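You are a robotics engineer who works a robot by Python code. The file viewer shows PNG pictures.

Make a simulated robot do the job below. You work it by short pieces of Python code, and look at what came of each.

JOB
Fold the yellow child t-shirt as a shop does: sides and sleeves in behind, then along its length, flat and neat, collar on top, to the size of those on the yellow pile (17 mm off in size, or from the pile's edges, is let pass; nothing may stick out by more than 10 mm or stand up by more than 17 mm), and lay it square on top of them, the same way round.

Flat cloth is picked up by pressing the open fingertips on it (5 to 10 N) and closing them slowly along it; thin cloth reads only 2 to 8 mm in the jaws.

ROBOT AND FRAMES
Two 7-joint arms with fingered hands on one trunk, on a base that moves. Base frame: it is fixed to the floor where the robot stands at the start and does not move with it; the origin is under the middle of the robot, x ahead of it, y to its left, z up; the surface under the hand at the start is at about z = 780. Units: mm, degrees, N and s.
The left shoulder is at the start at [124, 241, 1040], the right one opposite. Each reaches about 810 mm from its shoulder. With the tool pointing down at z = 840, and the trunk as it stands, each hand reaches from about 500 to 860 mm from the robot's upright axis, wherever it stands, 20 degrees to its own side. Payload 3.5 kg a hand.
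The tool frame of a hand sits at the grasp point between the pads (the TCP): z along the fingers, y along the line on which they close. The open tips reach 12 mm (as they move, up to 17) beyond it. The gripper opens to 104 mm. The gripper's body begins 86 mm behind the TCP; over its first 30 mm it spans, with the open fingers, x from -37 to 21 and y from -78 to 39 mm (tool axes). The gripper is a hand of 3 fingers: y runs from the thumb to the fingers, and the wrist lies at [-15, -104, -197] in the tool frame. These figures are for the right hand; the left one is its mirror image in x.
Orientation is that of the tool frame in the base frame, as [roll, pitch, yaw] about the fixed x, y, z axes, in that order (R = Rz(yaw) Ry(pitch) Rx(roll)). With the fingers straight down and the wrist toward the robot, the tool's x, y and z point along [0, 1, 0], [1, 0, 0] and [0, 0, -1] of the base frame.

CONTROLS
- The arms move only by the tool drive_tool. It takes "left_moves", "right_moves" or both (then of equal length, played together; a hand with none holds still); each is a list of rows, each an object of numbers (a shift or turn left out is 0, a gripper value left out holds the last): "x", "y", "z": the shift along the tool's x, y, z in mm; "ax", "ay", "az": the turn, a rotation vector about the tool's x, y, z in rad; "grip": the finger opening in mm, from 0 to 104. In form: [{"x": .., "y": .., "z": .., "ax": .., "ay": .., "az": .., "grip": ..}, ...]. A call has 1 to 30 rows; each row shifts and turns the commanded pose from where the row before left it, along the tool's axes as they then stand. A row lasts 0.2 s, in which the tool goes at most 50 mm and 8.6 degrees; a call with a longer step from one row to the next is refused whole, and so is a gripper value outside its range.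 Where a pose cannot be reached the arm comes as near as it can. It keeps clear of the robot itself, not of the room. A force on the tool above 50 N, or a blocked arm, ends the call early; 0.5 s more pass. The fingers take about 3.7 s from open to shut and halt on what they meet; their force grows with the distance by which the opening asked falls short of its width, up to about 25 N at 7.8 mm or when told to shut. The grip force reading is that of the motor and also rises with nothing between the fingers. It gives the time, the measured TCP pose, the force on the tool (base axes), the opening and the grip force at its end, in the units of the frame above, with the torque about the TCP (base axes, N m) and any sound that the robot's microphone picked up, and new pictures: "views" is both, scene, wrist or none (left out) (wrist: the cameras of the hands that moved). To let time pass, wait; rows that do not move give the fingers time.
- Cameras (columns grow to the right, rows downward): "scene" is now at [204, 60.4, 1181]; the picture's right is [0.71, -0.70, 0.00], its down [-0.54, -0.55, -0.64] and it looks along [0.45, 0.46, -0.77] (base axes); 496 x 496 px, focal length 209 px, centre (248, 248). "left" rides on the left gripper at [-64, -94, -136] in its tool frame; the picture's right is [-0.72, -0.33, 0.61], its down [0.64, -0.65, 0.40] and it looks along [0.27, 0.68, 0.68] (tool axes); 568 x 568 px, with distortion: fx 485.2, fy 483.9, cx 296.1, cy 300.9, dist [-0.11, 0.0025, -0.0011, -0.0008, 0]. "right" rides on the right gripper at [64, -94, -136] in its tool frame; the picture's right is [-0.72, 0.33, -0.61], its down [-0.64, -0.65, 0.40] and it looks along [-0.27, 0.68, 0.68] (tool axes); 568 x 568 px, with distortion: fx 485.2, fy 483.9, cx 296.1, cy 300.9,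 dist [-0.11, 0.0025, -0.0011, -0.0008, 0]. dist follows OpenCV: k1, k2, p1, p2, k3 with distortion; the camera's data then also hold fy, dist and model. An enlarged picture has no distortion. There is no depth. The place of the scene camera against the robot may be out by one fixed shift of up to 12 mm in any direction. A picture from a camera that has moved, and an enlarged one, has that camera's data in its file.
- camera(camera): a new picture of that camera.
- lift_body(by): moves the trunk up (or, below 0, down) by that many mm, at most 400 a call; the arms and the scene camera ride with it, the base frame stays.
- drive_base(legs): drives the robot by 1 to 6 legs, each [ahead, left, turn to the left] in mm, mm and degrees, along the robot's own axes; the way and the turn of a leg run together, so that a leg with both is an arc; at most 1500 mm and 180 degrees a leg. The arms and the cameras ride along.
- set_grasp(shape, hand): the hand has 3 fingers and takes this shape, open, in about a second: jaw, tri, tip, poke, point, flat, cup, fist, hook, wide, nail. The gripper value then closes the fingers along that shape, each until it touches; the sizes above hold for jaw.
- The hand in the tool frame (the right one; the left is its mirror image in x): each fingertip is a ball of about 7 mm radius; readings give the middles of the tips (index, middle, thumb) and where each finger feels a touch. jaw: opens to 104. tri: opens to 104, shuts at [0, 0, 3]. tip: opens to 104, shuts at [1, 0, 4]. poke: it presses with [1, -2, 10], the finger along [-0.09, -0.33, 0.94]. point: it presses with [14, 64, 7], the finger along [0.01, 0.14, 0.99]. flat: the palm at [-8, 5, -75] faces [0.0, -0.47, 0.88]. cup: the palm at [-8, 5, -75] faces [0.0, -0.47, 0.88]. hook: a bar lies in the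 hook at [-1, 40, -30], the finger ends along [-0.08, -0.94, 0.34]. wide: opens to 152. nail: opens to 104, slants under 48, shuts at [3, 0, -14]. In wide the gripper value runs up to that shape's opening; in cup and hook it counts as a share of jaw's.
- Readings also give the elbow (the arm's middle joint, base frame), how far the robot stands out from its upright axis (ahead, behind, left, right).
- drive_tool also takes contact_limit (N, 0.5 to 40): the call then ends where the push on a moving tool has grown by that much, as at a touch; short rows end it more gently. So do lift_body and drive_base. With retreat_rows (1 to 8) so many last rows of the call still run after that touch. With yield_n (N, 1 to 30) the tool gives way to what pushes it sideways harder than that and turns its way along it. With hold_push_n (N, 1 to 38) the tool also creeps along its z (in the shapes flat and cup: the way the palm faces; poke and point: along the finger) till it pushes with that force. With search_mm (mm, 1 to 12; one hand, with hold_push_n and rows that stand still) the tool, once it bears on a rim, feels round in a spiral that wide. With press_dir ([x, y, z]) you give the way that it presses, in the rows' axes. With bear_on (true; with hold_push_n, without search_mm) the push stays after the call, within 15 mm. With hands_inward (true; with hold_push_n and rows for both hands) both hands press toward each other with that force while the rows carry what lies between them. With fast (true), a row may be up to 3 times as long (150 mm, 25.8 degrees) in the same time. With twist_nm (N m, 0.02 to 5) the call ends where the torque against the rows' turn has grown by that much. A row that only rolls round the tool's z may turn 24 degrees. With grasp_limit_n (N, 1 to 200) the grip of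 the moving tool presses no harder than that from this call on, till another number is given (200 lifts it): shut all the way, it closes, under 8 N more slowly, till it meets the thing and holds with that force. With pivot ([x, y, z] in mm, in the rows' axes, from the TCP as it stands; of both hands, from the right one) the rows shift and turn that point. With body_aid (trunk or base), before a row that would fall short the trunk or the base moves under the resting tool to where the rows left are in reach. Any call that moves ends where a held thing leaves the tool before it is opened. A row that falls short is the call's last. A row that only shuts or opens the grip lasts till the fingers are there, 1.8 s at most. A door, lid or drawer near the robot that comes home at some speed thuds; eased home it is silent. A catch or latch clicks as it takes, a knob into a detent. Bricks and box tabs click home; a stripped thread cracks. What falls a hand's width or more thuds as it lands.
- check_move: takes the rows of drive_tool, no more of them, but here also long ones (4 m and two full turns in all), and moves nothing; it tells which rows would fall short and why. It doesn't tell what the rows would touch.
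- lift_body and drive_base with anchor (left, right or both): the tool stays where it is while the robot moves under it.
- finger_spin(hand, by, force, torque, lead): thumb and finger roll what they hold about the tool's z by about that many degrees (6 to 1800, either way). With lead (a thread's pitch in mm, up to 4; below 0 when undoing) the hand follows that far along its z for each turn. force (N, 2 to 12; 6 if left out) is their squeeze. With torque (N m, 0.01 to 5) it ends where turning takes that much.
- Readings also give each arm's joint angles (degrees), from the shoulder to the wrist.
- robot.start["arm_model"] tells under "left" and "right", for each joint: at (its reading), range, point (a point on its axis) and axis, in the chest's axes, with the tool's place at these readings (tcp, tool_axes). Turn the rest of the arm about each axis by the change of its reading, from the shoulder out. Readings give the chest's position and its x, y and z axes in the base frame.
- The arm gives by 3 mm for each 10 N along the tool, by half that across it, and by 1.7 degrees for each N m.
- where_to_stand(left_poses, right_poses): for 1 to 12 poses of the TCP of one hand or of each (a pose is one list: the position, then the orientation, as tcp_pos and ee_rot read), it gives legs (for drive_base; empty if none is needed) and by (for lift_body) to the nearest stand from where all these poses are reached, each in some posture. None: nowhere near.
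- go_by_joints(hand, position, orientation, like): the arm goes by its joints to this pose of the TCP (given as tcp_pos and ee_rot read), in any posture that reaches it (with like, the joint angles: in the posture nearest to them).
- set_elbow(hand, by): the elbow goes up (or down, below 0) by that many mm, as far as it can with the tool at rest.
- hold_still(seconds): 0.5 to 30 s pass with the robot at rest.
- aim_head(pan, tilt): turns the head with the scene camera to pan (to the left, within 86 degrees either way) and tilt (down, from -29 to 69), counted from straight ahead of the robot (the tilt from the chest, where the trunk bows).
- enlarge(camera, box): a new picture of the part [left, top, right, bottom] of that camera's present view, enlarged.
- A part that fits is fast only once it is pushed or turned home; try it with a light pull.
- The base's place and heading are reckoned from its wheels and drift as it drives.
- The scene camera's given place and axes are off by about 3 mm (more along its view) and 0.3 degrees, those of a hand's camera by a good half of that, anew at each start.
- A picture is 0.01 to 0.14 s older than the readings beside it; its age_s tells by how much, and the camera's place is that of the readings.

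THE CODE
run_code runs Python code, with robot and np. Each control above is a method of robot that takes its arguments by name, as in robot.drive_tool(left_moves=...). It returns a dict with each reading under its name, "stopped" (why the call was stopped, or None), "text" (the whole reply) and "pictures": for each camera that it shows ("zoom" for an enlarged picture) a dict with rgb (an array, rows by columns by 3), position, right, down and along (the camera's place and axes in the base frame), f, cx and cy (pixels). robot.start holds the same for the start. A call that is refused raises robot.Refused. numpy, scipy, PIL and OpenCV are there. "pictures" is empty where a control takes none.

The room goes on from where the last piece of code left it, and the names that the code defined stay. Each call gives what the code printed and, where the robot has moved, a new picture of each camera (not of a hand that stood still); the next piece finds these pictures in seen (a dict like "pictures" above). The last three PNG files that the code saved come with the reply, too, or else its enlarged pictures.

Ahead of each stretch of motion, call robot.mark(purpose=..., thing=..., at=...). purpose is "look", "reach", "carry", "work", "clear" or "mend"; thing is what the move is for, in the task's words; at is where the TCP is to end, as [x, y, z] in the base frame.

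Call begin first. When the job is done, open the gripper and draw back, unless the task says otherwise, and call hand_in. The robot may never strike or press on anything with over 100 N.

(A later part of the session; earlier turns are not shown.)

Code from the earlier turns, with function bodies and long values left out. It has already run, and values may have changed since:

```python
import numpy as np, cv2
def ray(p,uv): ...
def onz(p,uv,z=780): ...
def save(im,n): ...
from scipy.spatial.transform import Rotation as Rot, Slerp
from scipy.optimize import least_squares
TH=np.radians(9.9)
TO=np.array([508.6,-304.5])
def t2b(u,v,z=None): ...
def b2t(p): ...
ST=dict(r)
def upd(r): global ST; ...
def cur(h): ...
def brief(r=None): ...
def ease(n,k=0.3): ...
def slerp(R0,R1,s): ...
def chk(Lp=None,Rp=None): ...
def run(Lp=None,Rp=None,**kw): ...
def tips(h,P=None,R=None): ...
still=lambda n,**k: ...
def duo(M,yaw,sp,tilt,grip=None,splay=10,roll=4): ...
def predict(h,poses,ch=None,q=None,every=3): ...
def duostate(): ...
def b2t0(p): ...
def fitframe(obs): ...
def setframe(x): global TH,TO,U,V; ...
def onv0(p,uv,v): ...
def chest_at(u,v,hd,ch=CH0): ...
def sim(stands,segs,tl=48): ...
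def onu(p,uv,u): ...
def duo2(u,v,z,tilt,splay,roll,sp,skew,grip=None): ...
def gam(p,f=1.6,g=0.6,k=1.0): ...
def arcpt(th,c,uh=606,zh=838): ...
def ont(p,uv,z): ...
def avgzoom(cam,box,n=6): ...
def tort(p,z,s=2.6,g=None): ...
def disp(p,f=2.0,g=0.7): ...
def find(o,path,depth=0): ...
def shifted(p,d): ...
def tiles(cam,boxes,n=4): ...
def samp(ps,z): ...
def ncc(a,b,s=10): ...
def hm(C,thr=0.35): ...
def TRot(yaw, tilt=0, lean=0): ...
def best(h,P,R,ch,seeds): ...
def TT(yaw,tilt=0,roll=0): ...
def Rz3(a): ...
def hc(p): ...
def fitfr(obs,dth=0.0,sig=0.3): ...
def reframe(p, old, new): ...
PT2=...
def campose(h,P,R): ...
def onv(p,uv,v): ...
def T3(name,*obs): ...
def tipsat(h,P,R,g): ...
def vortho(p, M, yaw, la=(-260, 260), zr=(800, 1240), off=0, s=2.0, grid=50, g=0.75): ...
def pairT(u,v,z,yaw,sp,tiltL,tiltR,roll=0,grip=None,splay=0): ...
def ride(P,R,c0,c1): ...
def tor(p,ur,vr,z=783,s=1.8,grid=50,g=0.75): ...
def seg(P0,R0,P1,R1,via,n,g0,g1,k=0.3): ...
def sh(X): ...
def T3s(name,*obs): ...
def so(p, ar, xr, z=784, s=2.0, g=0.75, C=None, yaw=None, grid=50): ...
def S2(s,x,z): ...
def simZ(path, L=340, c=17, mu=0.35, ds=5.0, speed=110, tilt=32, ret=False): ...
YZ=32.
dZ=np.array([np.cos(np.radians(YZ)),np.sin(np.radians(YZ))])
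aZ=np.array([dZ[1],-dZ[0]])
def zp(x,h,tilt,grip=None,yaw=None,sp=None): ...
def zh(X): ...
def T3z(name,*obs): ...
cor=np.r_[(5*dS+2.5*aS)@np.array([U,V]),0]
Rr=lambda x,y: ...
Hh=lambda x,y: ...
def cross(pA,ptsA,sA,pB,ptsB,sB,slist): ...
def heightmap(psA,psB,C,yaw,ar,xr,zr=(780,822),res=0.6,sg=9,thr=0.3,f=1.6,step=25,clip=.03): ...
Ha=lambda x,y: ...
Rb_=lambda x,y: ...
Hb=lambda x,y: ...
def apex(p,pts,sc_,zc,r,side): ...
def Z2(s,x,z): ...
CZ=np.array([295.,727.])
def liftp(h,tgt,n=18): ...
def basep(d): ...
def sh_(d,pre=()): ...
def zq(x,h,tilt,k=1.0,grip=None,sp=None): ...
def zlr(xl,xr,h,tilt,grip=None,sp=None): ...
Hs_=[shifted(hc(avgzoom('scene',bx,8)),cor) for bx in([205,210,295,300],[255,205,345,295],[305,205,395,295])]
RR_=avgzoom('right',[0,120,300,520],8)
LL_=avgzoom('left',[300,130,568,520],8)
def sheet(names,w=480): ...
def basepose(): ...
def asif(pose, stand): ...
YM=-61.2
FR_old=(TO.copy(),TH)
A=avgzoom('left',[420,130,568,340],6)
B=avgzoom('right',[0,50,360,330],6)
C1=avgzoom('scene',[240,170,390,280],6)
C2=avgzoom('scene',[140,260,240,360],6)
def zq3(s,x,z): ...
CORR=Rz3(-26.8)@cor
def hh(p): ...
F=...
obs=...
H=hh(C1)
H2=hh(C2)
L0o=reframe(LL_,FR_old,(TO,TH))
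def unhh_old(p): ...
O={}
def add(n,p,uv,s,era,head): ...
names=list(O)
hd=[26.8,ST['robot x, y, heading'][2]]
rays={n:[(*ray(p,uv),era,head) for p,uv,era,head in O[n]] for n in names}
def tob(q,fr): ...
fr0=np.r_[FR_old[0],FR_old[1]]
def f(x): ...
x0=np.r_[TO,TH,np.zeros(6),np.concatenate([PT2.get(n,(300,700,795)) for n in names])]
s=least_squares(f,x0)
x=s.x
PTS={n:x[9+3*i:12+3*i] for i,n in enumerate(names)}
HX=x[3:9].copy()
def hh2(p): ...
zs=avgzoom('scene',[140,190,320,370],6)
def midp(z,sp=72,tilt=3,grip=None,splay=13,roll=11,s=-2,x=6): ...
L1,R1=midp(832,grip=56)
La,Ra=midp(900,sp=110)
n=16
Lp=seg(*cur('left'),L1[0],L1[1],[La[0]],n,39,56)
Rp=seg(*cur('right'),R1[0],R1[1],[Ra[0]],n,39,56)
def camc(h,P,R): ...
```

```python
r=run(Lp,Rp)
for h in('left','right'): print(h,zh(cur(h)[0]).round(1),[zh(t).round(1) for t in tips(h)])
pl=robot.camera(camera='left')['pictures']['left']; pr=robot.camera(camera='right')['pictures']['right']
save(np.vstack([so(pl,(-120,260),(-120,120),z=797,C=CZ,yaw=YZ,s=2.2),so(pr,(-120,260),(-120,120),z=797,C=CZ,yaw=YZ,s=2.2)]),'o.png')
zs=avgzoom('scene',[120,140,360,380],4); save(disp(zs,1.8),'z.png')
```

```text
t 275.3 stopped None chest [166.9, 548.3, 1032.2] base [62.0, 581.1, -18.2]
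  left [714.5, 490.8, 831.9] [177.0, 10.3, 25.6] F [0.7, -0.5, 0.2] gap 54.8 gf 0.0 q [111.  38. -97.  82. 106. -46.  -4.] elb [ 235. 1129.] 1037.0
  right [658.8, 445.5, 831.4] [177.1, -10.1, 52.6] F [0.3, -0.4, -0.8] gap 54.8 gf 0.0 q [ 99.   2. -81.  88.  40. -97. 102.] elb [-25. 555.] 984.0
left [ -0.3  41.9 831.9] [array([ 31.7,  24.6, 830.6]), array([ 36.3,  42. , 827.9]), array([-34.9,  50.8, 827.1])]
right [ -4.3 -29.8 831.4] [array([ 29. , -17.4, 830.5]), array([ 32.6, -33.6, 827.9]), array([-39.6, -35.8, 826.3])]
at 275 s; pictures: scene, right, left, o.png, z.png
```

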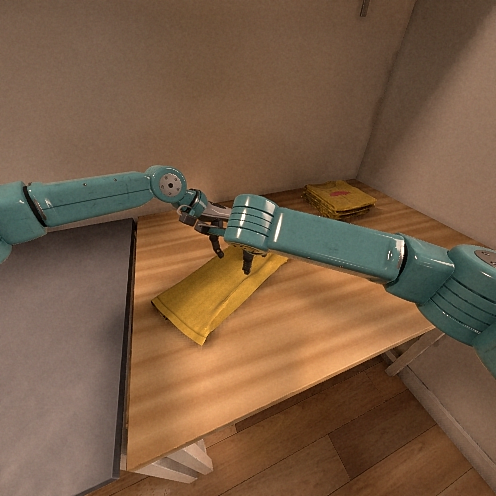

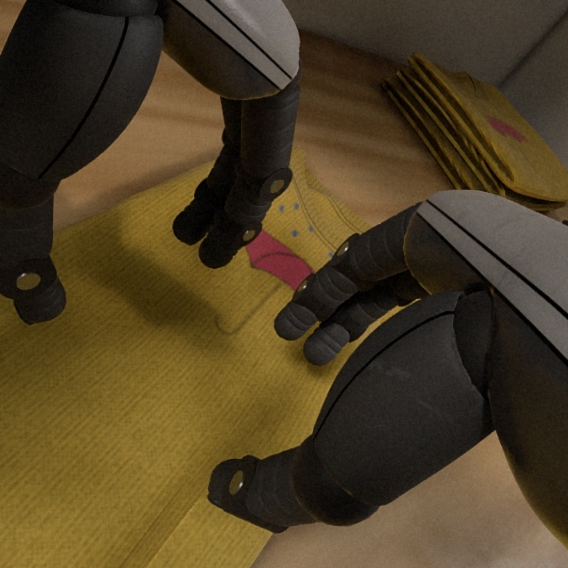

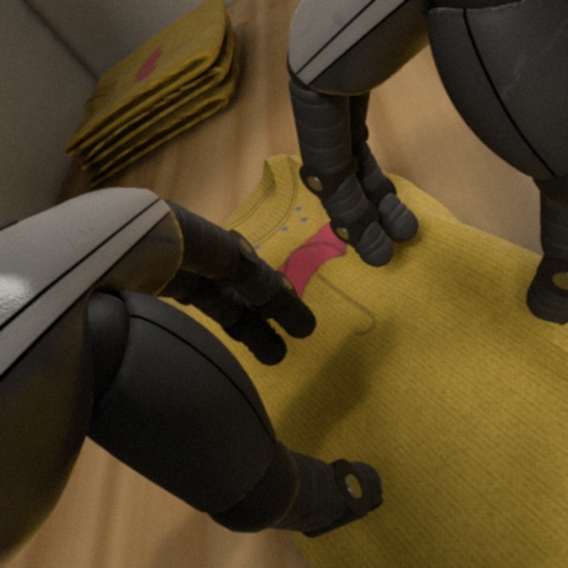

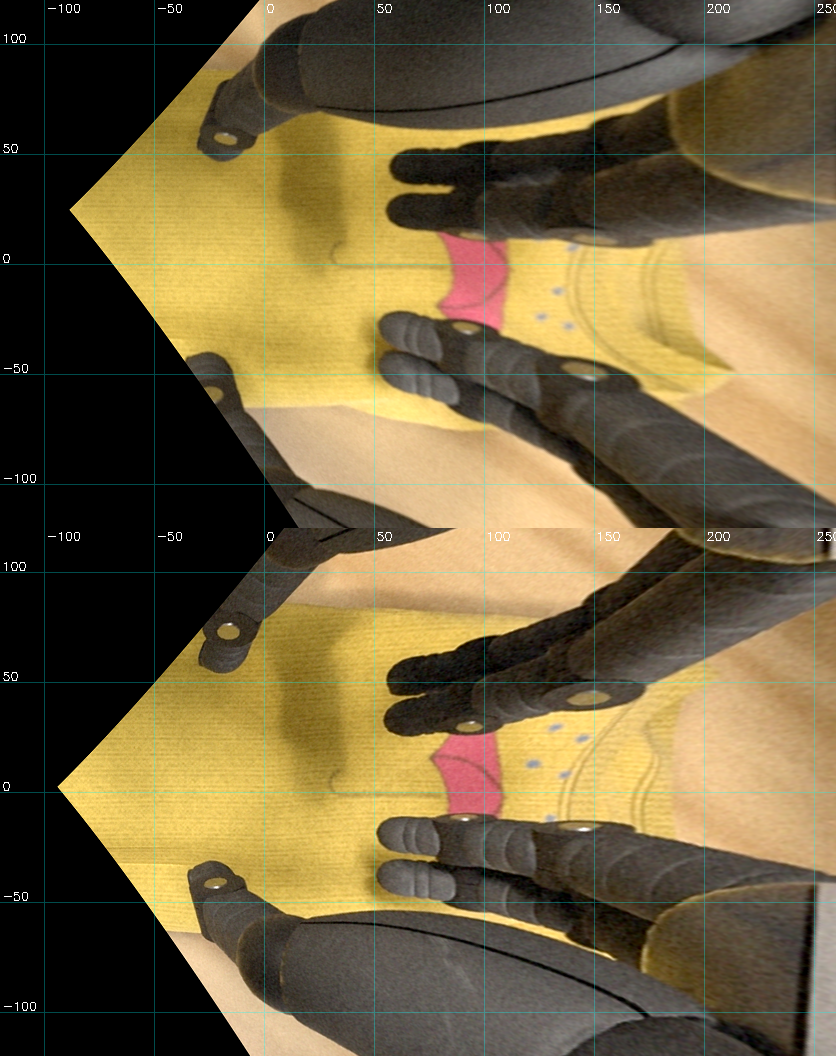

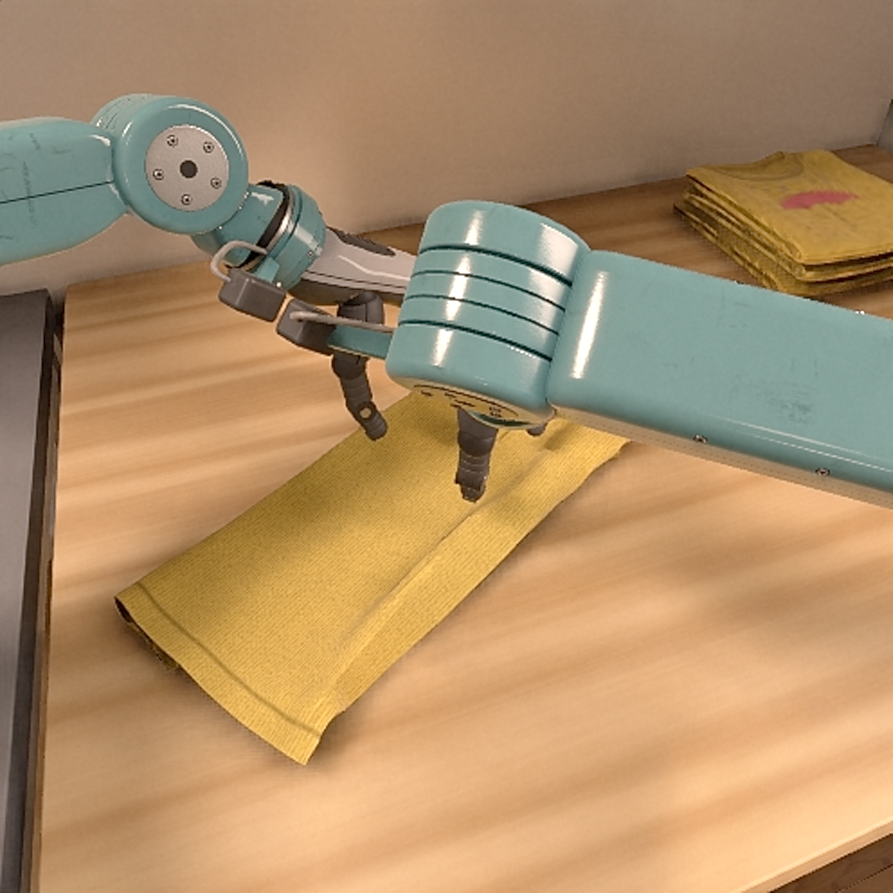

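```python
pp=[midp(832+(798.5-832)*s,grip=56) for s in ease(5)]
r=run([p[0] for p in pp],[p[1] for p in pp])
r=upd(robot.drive_tool(left_moves=still(5),right_moves=still(5),hold_push_n=7)); brief(r)
for h in('left','right'): print(h,zh(cur(h)[0]).round(1),[zh(t).round(1) for t in tips(h)],r.get(h+'_touch'),r.get(h+'_mean force'))
```

```text
t 276.7 stopped None chest [166.7, 548.4, 1032.3] base [62.0, 581.1, -18.2]
  left [715.0, 490.9, 798.9] [177.0, 10.3, 25.6] F [0.6, -0.3, 1.0] gap 55.0 gf 0.0 q [107.  38. -97.  81. 104. -44.  -6.] elb [ 236. 1127.] 1019.0
  right [659.6, 445.3, 799.2] [176.8, -10.5, 52.7] F [0.1, -0.9, 0.0] gap 54.8 gf 0.0 q [ 96.   3. -84.  87.  36. -94. 103.] elb [-29. 555.] 965.0
t 278.1 stopped None chest [165.8, 548.5, 1032.4] base [62.0, 581.1, -18.2]
  left [714.4, 489.6, 797.9] [177.2, 10.2, 25.6] F [2.0, 0.7, 7.3] gap 57.2 gf 0.1 q [107.  37. -97.  81. 104. -44.  -6.] elb [ 236. 1125.] 1019.0
  right [659.7, 445.3, 796.8] [176.8, -10.6, 52.7] F [0.0, -1.0, 7.7] gap 56.0 gf 0.1 q [ 95.   3. -84.  87.  36. -94. 103.] elb [-29. 555.] 963.0
left [  0.6  41.  797.9] [array([ 32.5,  23.7, 796.4]), array([ 37.1,  41.1, 793.8]), array([-33.1,  51.2, 793.9])] None [1.52, 0.62, 4.92]
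right [ -3.5 -29.3 796.8] [array([ 29.7, -16.8, 796.2]), array([ 33.4, -33. , 793.4]), array([-38.8, -35.2, 791.5])] None [-0.02, -0.88, 5.23]
at 278 s; pictures: scene, right, left
```

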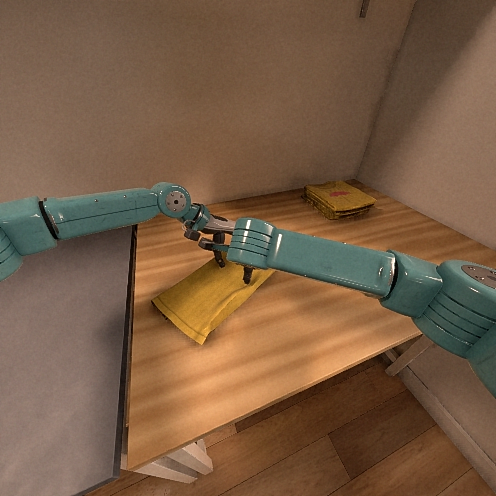

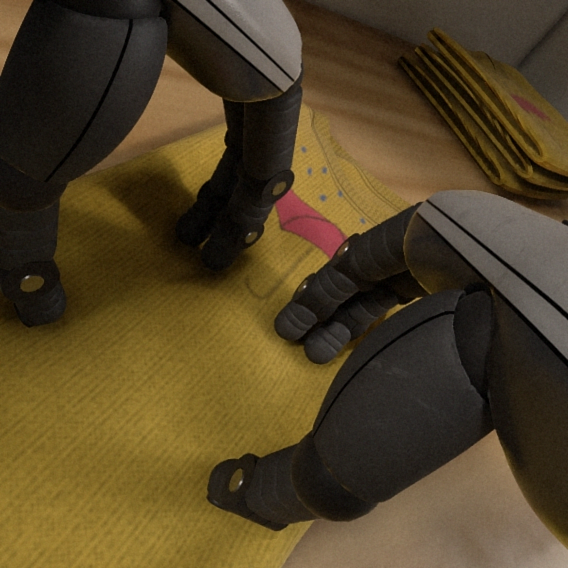

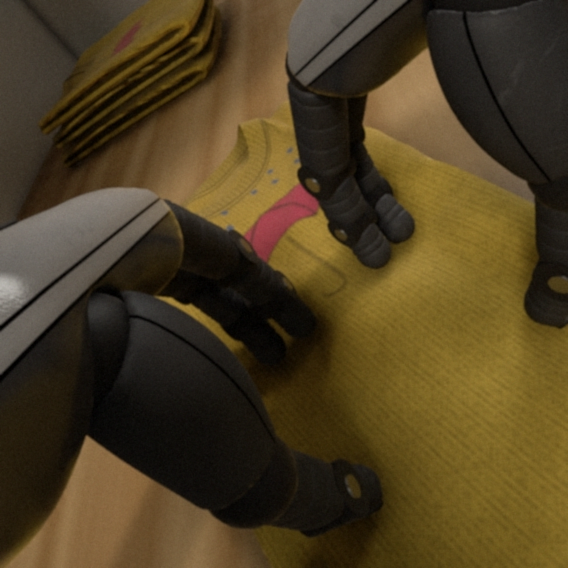

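```python
rows=[{'grip':float(round(g,1))} for g in np.linspace(52,0,15)]+[{'grip':0.0}]*2
r=upd(robot.drive_tool(left_moves=rows,right_moves=[dict(x) for x in rows],hold_push_n=7,grasp_limit_n=16)); brief(r)
for h in('left','right'): print(h,zh(cur(h)[0]).round(1),[zh(t).round(1) for t in tips(h)],r[h+'_fingertips'])
pl=robot.camera(camera='left')['pictures']['left']; pr=robot.camera(camera='right')['pictures']['right']
save(np.hstack([gam(pl,1.4),gam(pr,1.4)]),'lr.png')
```

```text
t 284.1 stopped None chest [165.8, 548.4, 1032.4] base [62.0, 581.1, -18.2]
  left [713.6, 487.8, 794.7] [176.4, 10.3, 25.5] F [0.3, -2.7, 7.2] gap 15.6 gf 15.8 q [106.  38. -96.  81. 104. -42.  -6.] elb [ 236. 1126.] 1016.0
  right [661.1, 445.5, 794.6] [176.5, -10.7, 52.7] F [1.5, 0.0, 7.2] gap 15.0 gf 15.9 q [ 95.   2. -84.  87.  35. -93. 103.] elb [-29. 556.] 962.0
left [  1.4  39.2 794.7] [array([ 11.5,  30. , 793.4]), array([ 19.5,  45.6, 791.7]), array([ -5.5,  40.9, 794.4])] [[-5.6, 12.2, 3.1], [11.7, 15.4, 1.9], [-0.3, -7.1, -0.1]]
right [ -2.7 -28.1 794.6] [array([  7.1, -20. , 793.4]), array([ 13.1, -35.3, 791.4]), array([ -9. , -27.3, 794.5])] [[5.8, 11.0, 3.0], [-10.4, 14.2, 2.2], [1.8, -6.0, 0.1]]
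at 284 s; pictures: scene, right, left, lr.png
```

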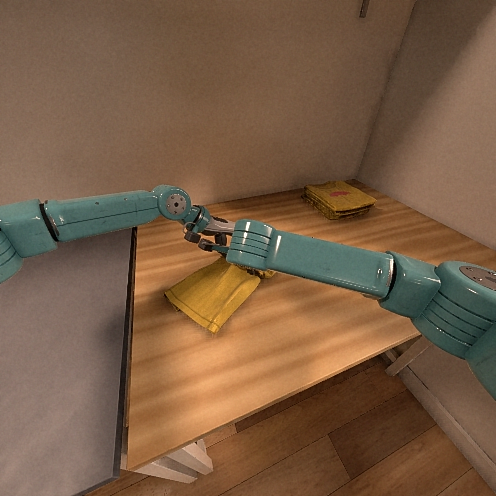

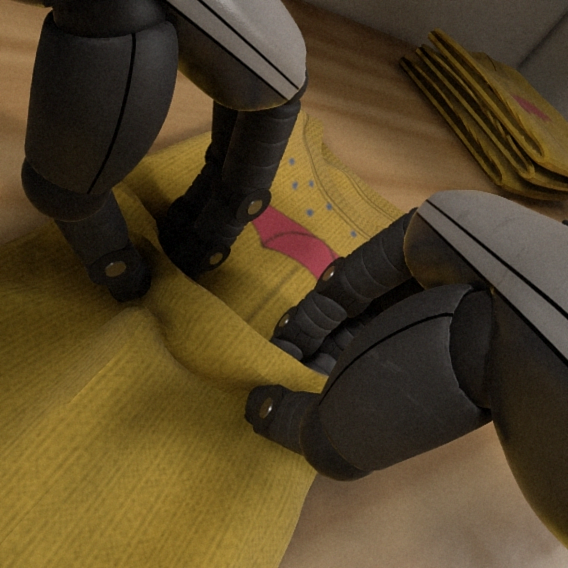

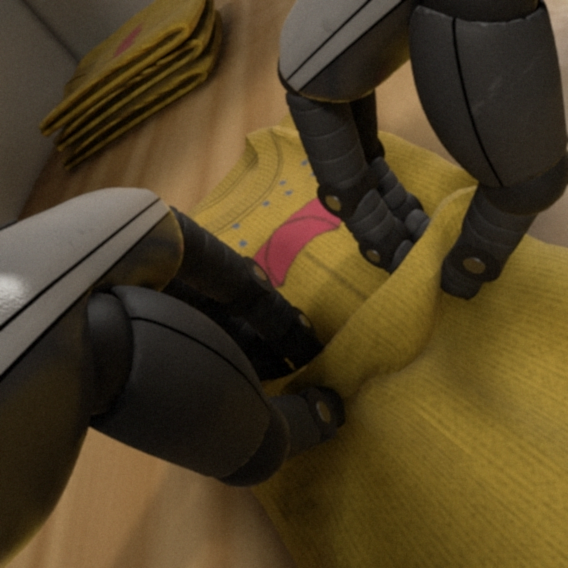

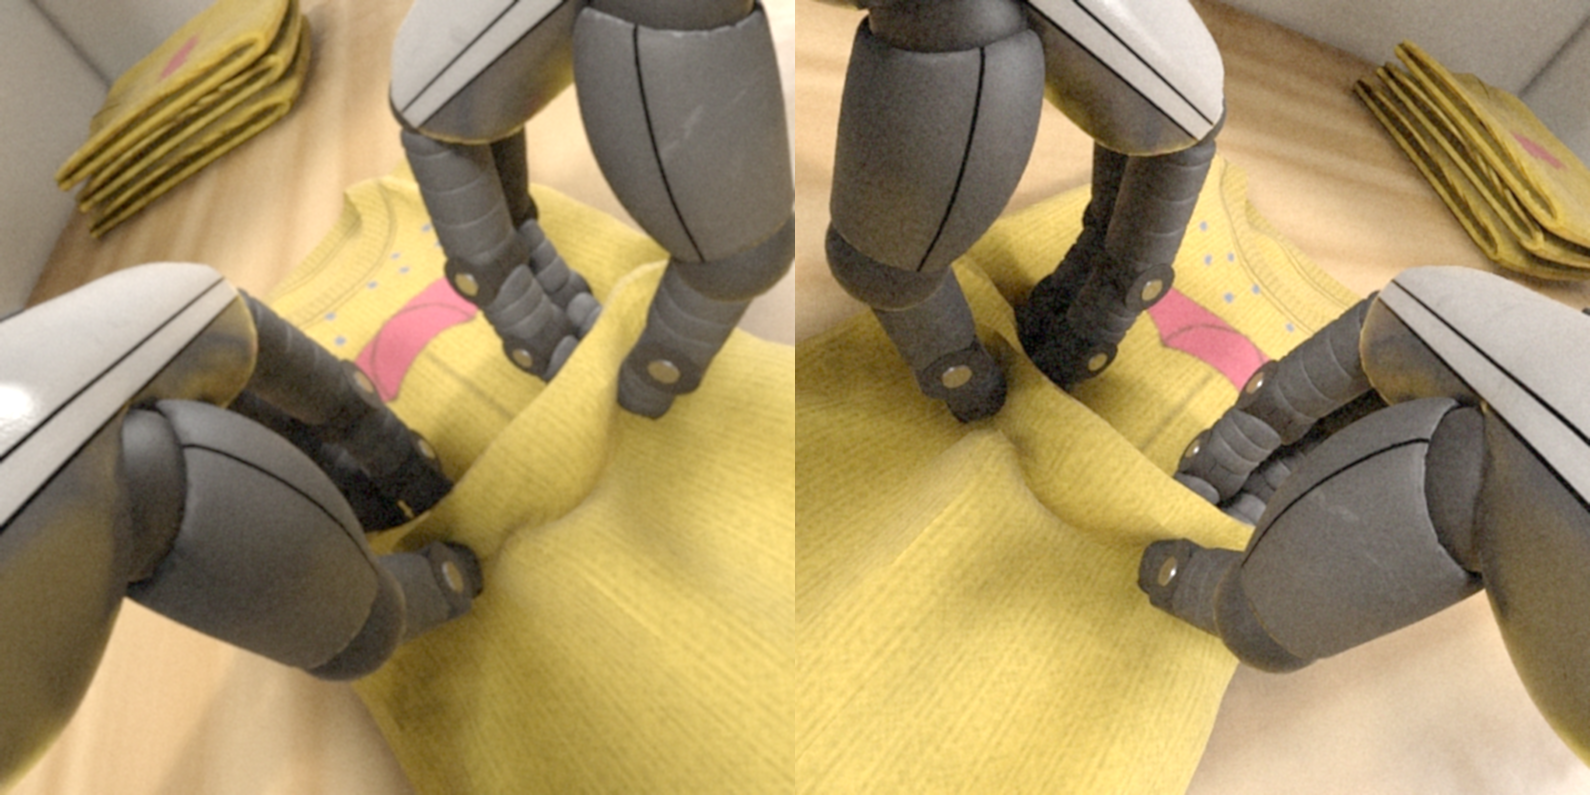

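```python
pp=[]
for s in ease(18,0.35):
    pp.append(midp(797+(1064-797)*s,sp=68+4*min(1,s*5),tilt=3+12*s**2,x=5.6,s=-0.7))
Lp=[p[0] for p in pp]; Rp=[p[1] for p in pp]
chk(Lp,Rp)
robot.mark(purpose='work',thing='yellow child t-shirt: fold along its length',at=[float(x) for x in Rp[-1][0]])
r=run(Lp,Rp)
for h in('left','right'): print(h,zh(cur(h)[0]).round(1),r[h+'_fingertips'])
zs=avgzoom('scene',[130,70,370,310],6); save(disp(zs,2.0),'z.png')
pl=robot.camera(camera='left')['pictures']['left']; pr=robot.camera(camera='right')['pictures']['right']
save(np.hstack([gam(pl,1.3),gam(pr,1.3)]),'lr.png')
```

```text
left_moves max step 19.8 mm 1.3 deg
right_moves max step 19.8 mm 1.3 deg
every row is in reach
left fingertips at the last pose, as now bent (base frame): [[716.0, 474.0, 1059.0], [732.0, 479.0, 1059.0], [713.0, 493.0, 1057.0]]
right fingertips at the last pose, as now bent (base frame): [[674.0, 442.0, 1061.0], [666.0, 426.0, 1060.0], [657.0, 449.0, 1059.0]]
t 288.2 stopped None chest [166.4, 548.4, 1033.1] base [62.0, 581.1, -18.2]
  left [715.8, 488.4, 1058.4] [166.1, 7.5, 24.0] F [0.2, -0.7, -1.1] gap 9.4 gf 16.4 q [128.  38. -84.  77. 112. -61.  -3.] elb [ 221. 1134.] 1117.0
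  right [661.3, 443.9, 1060.3] [165.8, -7.2, 54.4] F [0.3, 0.4, -0.9] gap 10.4 gf 16.1 q [135.  -2. -85.  76.  64. -98.  94.] elb [-43. 592.] 1166.0
left [   2.4   41.2 1058.4] [[-6.9, 11.2, 4.8], [9.8, 12.7, 3.1], [-1.4, -6.6, 1.2]]
right [  -1.4  -29.  1060.3] [[4.6, 11.5, 4.3], [-10.6, 13.0, 2.4], [1.4, -4.9, 0.4]]
at 289 s; pictures: scene, right, left, z.png, lr.png
```

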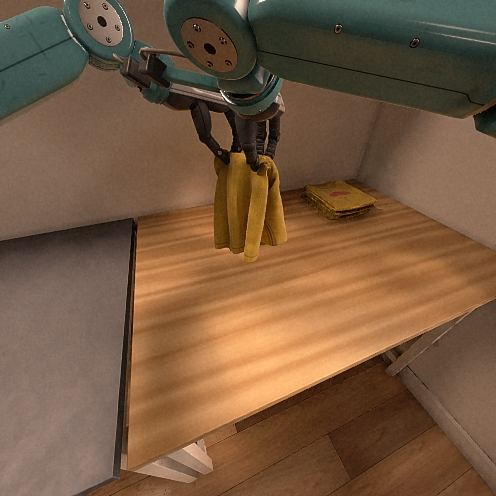

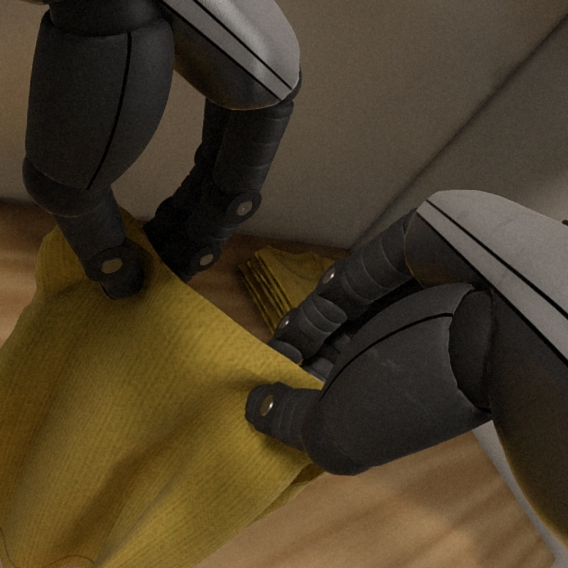

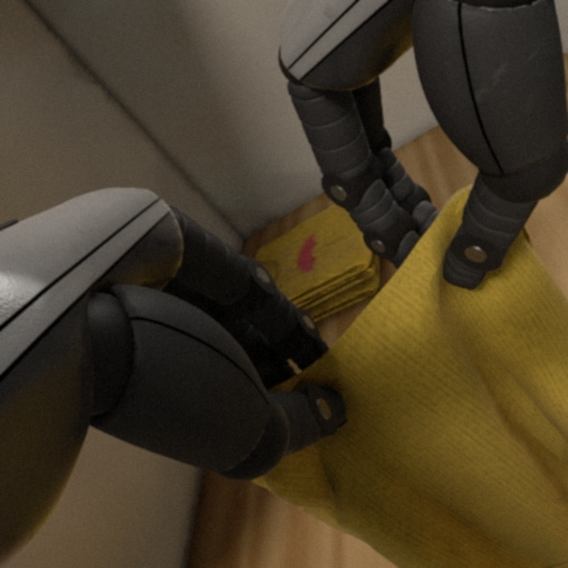

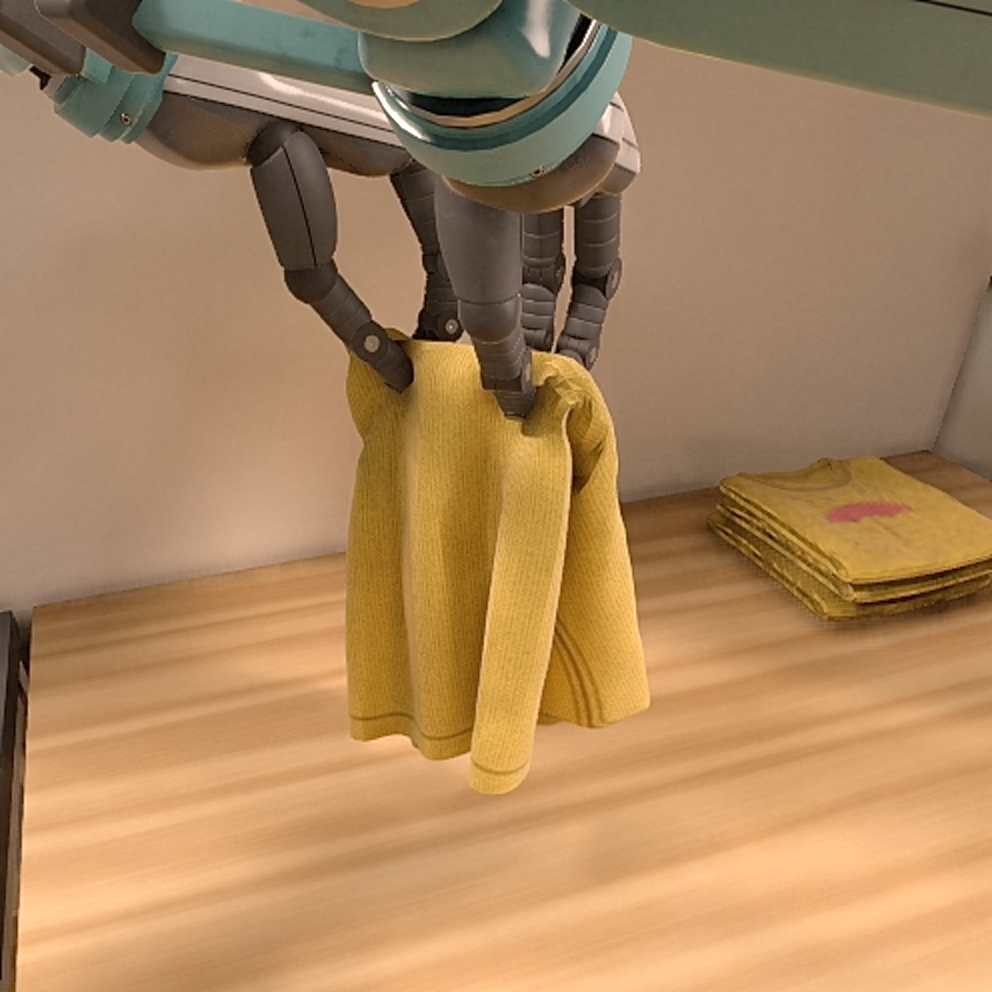

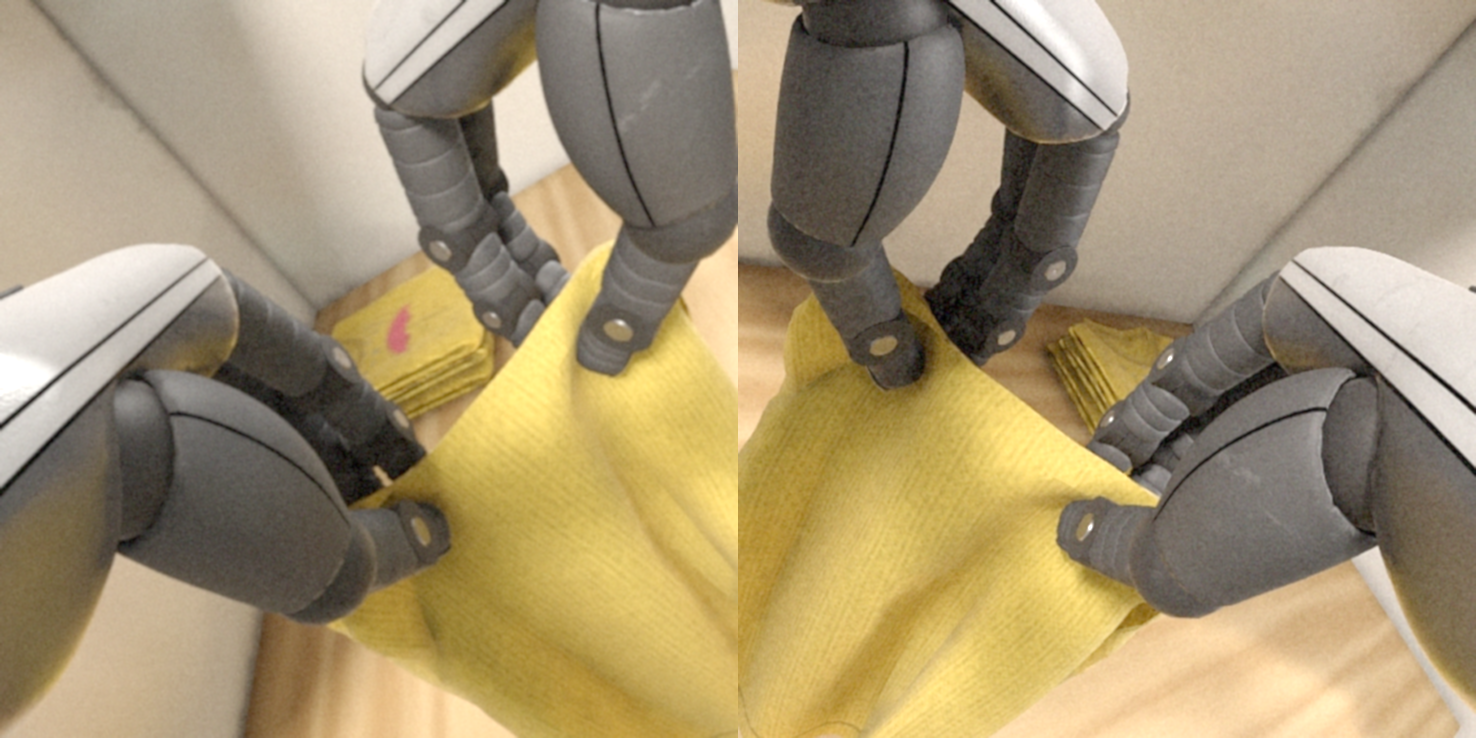

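```python
M,yw,sp=duostate(); print(M,yw,sp, zh(hh2(zs)['position']))
zc=avgzoom('scene',[200,140,330,270],8); save(disp(zc,2.2),'z.png')
save(np.hstack([vortho(hh2(zc),M,yw,la=(-170,130),zr=(820,1100),off=o,s=2.4) for o in(-15,35)]),'v.png')
b=avgzoom('right',[0,228,340,568],6); save(disp(b,1.5),'b.png')
```

```text
[ 688.5  466.1 1059.3] -50.76788889791414 70.35978965289763 [-305.9 -243.7 1184.8]
at 289 s; pictures: z.png, v.png, b.png
```

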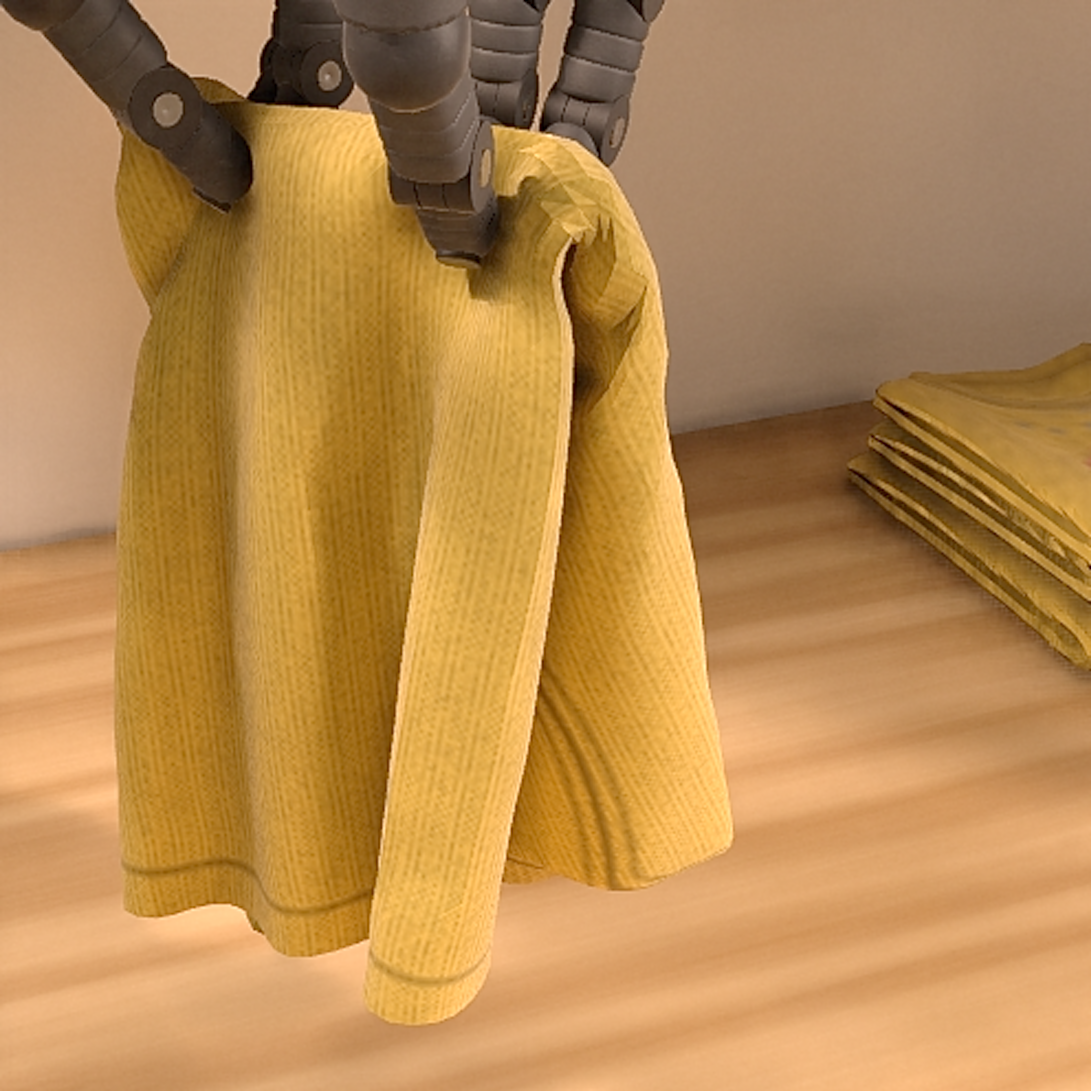

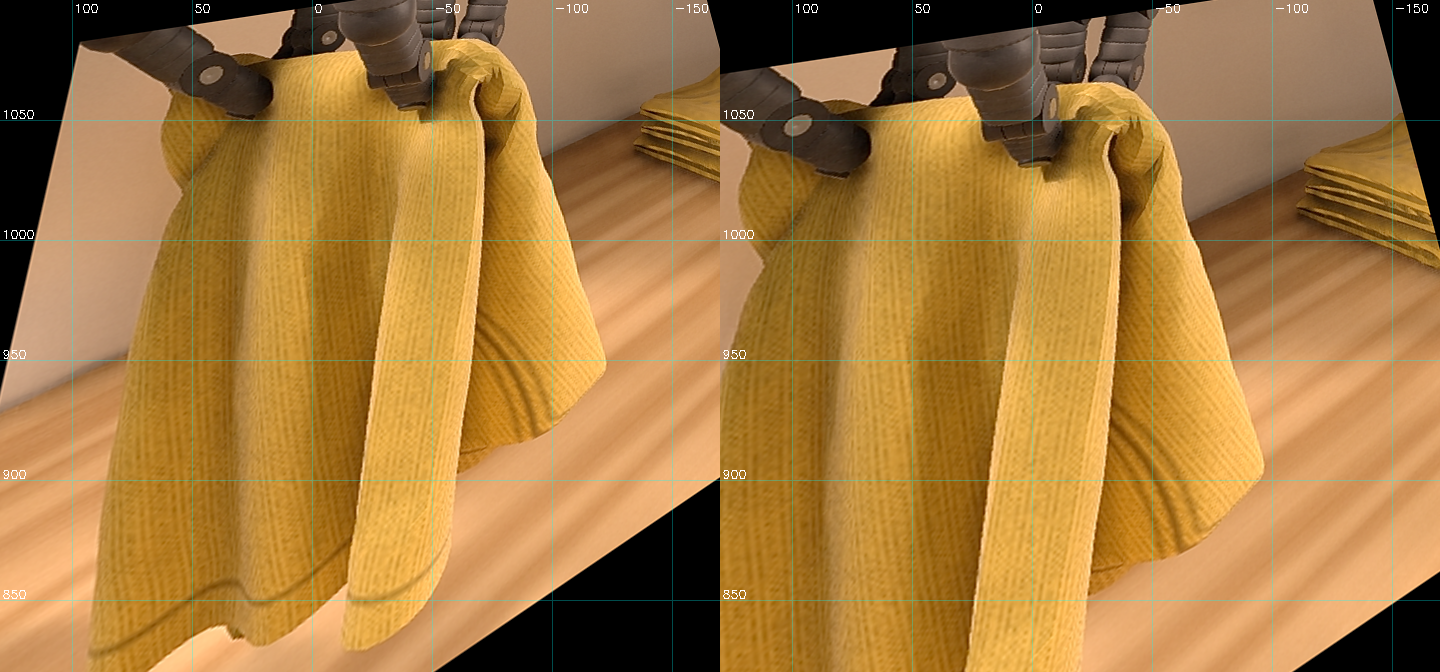

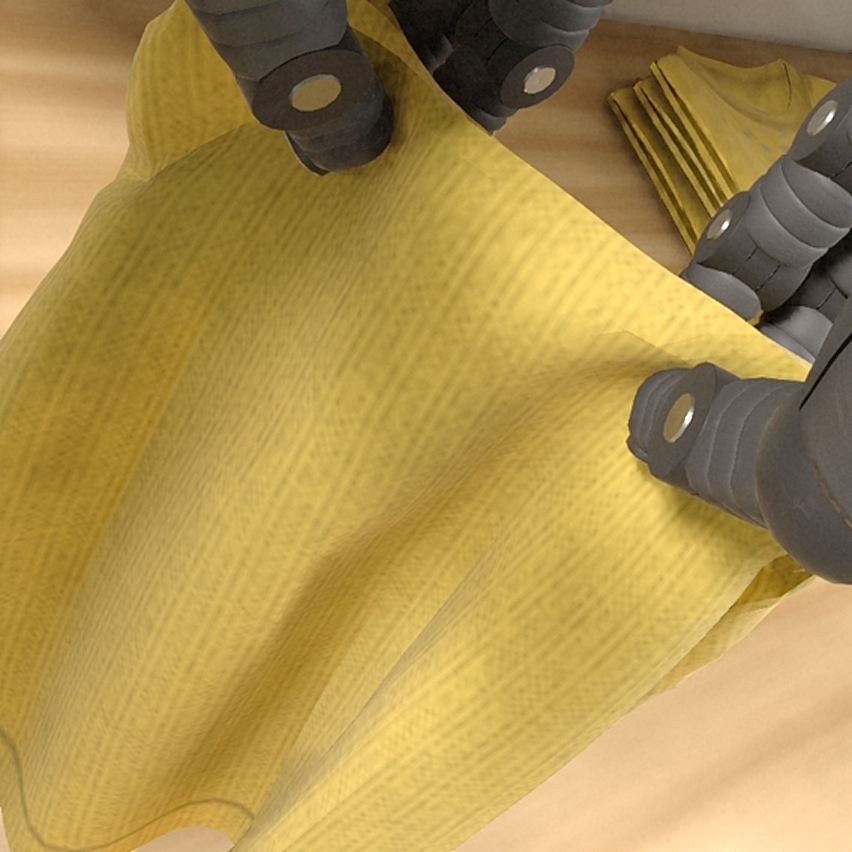

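```python
H=hh2(zc); d=np.array([np.cos(np.radians(yw)),np.sin(np.radians(yw))]); l=np.array([-d[1],d[0]])
def loc(X): q=np.asarray(X)[:2]-M[:2]; return np.array([q@l,q@d,X[2]])
st=[(122,864),(150,873),(190,866),(225,860),(250,873),(275,905),(300,911),(340,904),(370,893),(371,955),(385,972),(420,981),(460,977),(488,953)]
for z in(860,870): print(z,[loc(onz(H,np.array(uv)/2.2,z))[:2].round().tolist() for uv in st])
sb=[(0,733),(18,770),(25,820),(55,846),(110,838),(160,815),(210,801),(250,818)]
for z in(860,870): print('R',z,[loc(onz(b,np.array(uv)/1.5,z))[:2].round().tolist() for uv in sb])
print('cam',loc(H['position']).round(),loc(b['position']).round())
for uv in[(733,848),(640,888),(560,875),(505,882)]: print(uv,[loc(onz(H,np.array(uv)/2.2,z)).round().tolist() for z in(860,880,900)])
```

```text
860 [[60.0, -40.0], [51.0, -38.0], [44.0, -28.0], [39.0, -19.0], [29.0, -18.0], [13.0, -24.0], [6.0, -21.0], [-1.0, -11.0], [-4.0, -2.0], [-22.0, -22.0], [-30.0, -25.0], [-39.0, -21.0], [-46.0, -13.0], [-46.0, -0.0]]
870 [[50.0, -48.0], [41.0, -45.0], [35.0, -36.0], [29.0, -27.0], [20.0, -27.0], [5.0, -32.0], [-3.0, -30.0], [-9.0, -20.0], [-12.0, -11.0], [-30.0, -30.0], [-37.0, -33.0], [-46.0, -30.0], [-53.0, -21.0], [-53.0, -9.0]]
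R 860 [[22.0, -23.0], [13.0, -26.0], [3.0, -32.0], [-6.0, -31.0], [-13.0, -23.0], [-18.0, -13.0], [-25.0, -4.0], [-35.0, -0.0]]
R 870 [[21.0, -27.0], [12.0, -29.0], [2.0, -35.0], [-6.0, -34.0], [-14.0, -26.0], [-18.0, -17.0], [-25.0, -8.0], [-34.0, -4.0]]
cam [-266. -292. 1185.] [ -20. -133. 1176.]
(733, 848) [[-72.0, 85.0, 860.0], [-84.0, 62.0, 880.0], [-96.0, 38.0, 900.0]]
(640, 888) [[-62.0, 51.0, 860.0], [-74.0, 30.0, 880.0], [-87.0, 9.0, 900.0]]
(560, 875) [[-40.0, 41.0, 860.0], [-54.0, 20.0, 880.0], [-68.0, -0.0, 900.0]]
(505, 882) [[-30.0, 27.0, 860.0], [-45.0, 8.0, 880.0], [-59.0, -12.0, 900.0]]
at 289 s; pictures: none, as the robot has not moved
```

```python
def rel(a,l_,z):
    x,y,h=ST['robot x, y, heading']; return Rz3(h)@np.array([a,l_,0])+[x,y,z]
hdg=ST['robot x, y, heading'][2]
M0,y0,sp0=duostate(); print(Rz3(-hdg)@(M0-[*ST['robot x, y, heading'][:2],0]),y0-hdg)
M1=rel(740,-10,1068); y1=hdg+18
pp=[duo(M0+(M1-M0)*s,y0+(y1-y0)*s,72+3*s,15+40*s,None,13,11) for s in ease(20,0.4)]
Lp=[p[0] for p in pp]; Rp=[p[1] for p in pp]
chk(Lp,Rp); predict('left',Lp,every=4); predict('right',Rp,every=4)
print(b2t(M1))
```

```text
[ 631.1   86.5 1059.3] -32.567888897914145
left_moves max step 8.5 mm 4.5 deg
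right_moves max step 12.3 mm 4.5 deg
every row is in reach
left fingertips at the last pose, as now bent (base frame): [[769.0, 368.0, 1074.0], [774.0, 384.0, 1077.0], [759.0, 378.0, 1063.0]]
right fingertips at the last pose, as now bent (base frame): [[770.0, 311.0, 1075.0], [775.0, 296.0, 1078.0], [760.0, 303.0, 1064.0]]
  left 3 [128.  40. -86.  84. 105. -52.   7.] err 0 elb [ 220. 1146.] 1116
  left 7 [130.  40. -91.  95.  75. -43.  40.] err 0 elb [ 218. 1147.] 1121
  left 11 [126.  33. -90. 101.  39. -55.  72.] err 0 elb [ 224. 1109.] 1111
  left 15 [124.  22. -93.  98.  20. -72.  85.] err 0 elb [ 220. 1048.] 1105
  left 19 [123.  16. -95.  93.  14. -78.  87.] err 0 elb [ 212. 1017.] 1103
  right 3 [134.   3. -87.  83.  60. -94.  91.] err 0 elb [-52. 568.] 1163
  right 7 [132.  13. -90.  92.  50. -79.  84.] err 0 elb [-77. 517.] 1151
  right 11 [128.  25. -92.  97.  37. -58.  76.] err 0 elb [-110.  466.] 1123
  right 15 [121.  33. -92.  93.  27. -32.  71.] err 0 elb [-134.  436.] 1088
  right 19 [118.  34. -90.  88.  23. -20.  70.] err 0 elb [-138.  430.] 1073
[350. 593.]
at 289 s; pictures: scene
```

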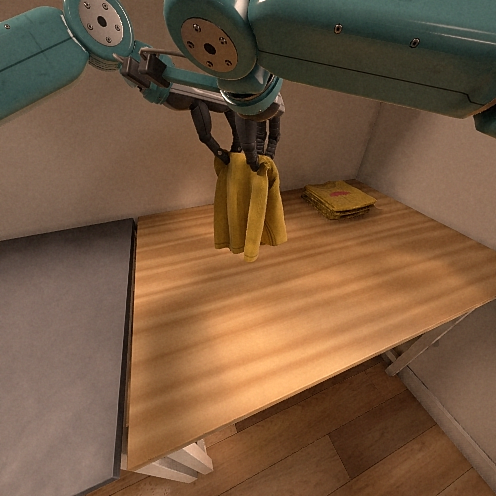

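```python
robot.mark(purpose='carry',thing='folded yellow child t-shirt to the yellow pile',at=[float(x) for x in t2b(418,245,867)])
r=run(Lp,Rp)
for h in('left','right'): print(h,r[h+'_fingertips'])
M,yw,sp=duostate(); print(M,yw,sp)
zc=avgzoom('scene',[190,100,370,280],8); save(disp(zc,2.2),'z.png')
pl=robot.camera(camera='left')['pictures']['left']; pr=robot.camera(camera='right')['pictures']['right']
save(np.hstack([gam(pl,1.3),gam(pr,1.3)]),'lr.png')
```

```text
t 293.5 stopped None chest [167.1, 548.3, 1031.7] base [62.0, 581.1, -18.2]
  left [762.2, 377.5, 1068.6] [126.5, -4.1, 73.0] F [-0.8, -1.2, 0.5] gap 8.4 gf 16.5 q [ 127.   16. -100.   94.   16.  -77.   91.] elb [ 208. 1018.] 1119.0
  right [762.0, 304.0, 1068.0] [126.9, 4.3, 106.3] F [0.1, 1.3, -1.6] gap 10.4 gf 16.3 q [117.  34. -89.  88.  25. -20.  68.] elb [-137.  430.] 1070.0
left [[-4.5, 11.2, 4.0], [9.8, 12.7, 3.1], [0.7, -5.3, 1.6]]
right [[4.6, 11.5, 4.3], [-11.5, 11.8, 3.6], [3.0, -4.3, 1.3]]
[ 762.1  340.8 1068.3] -0.1559064982356091 73.50027210833984
at 294 s; pictures: scene, right, left, z.png, lr.png
```

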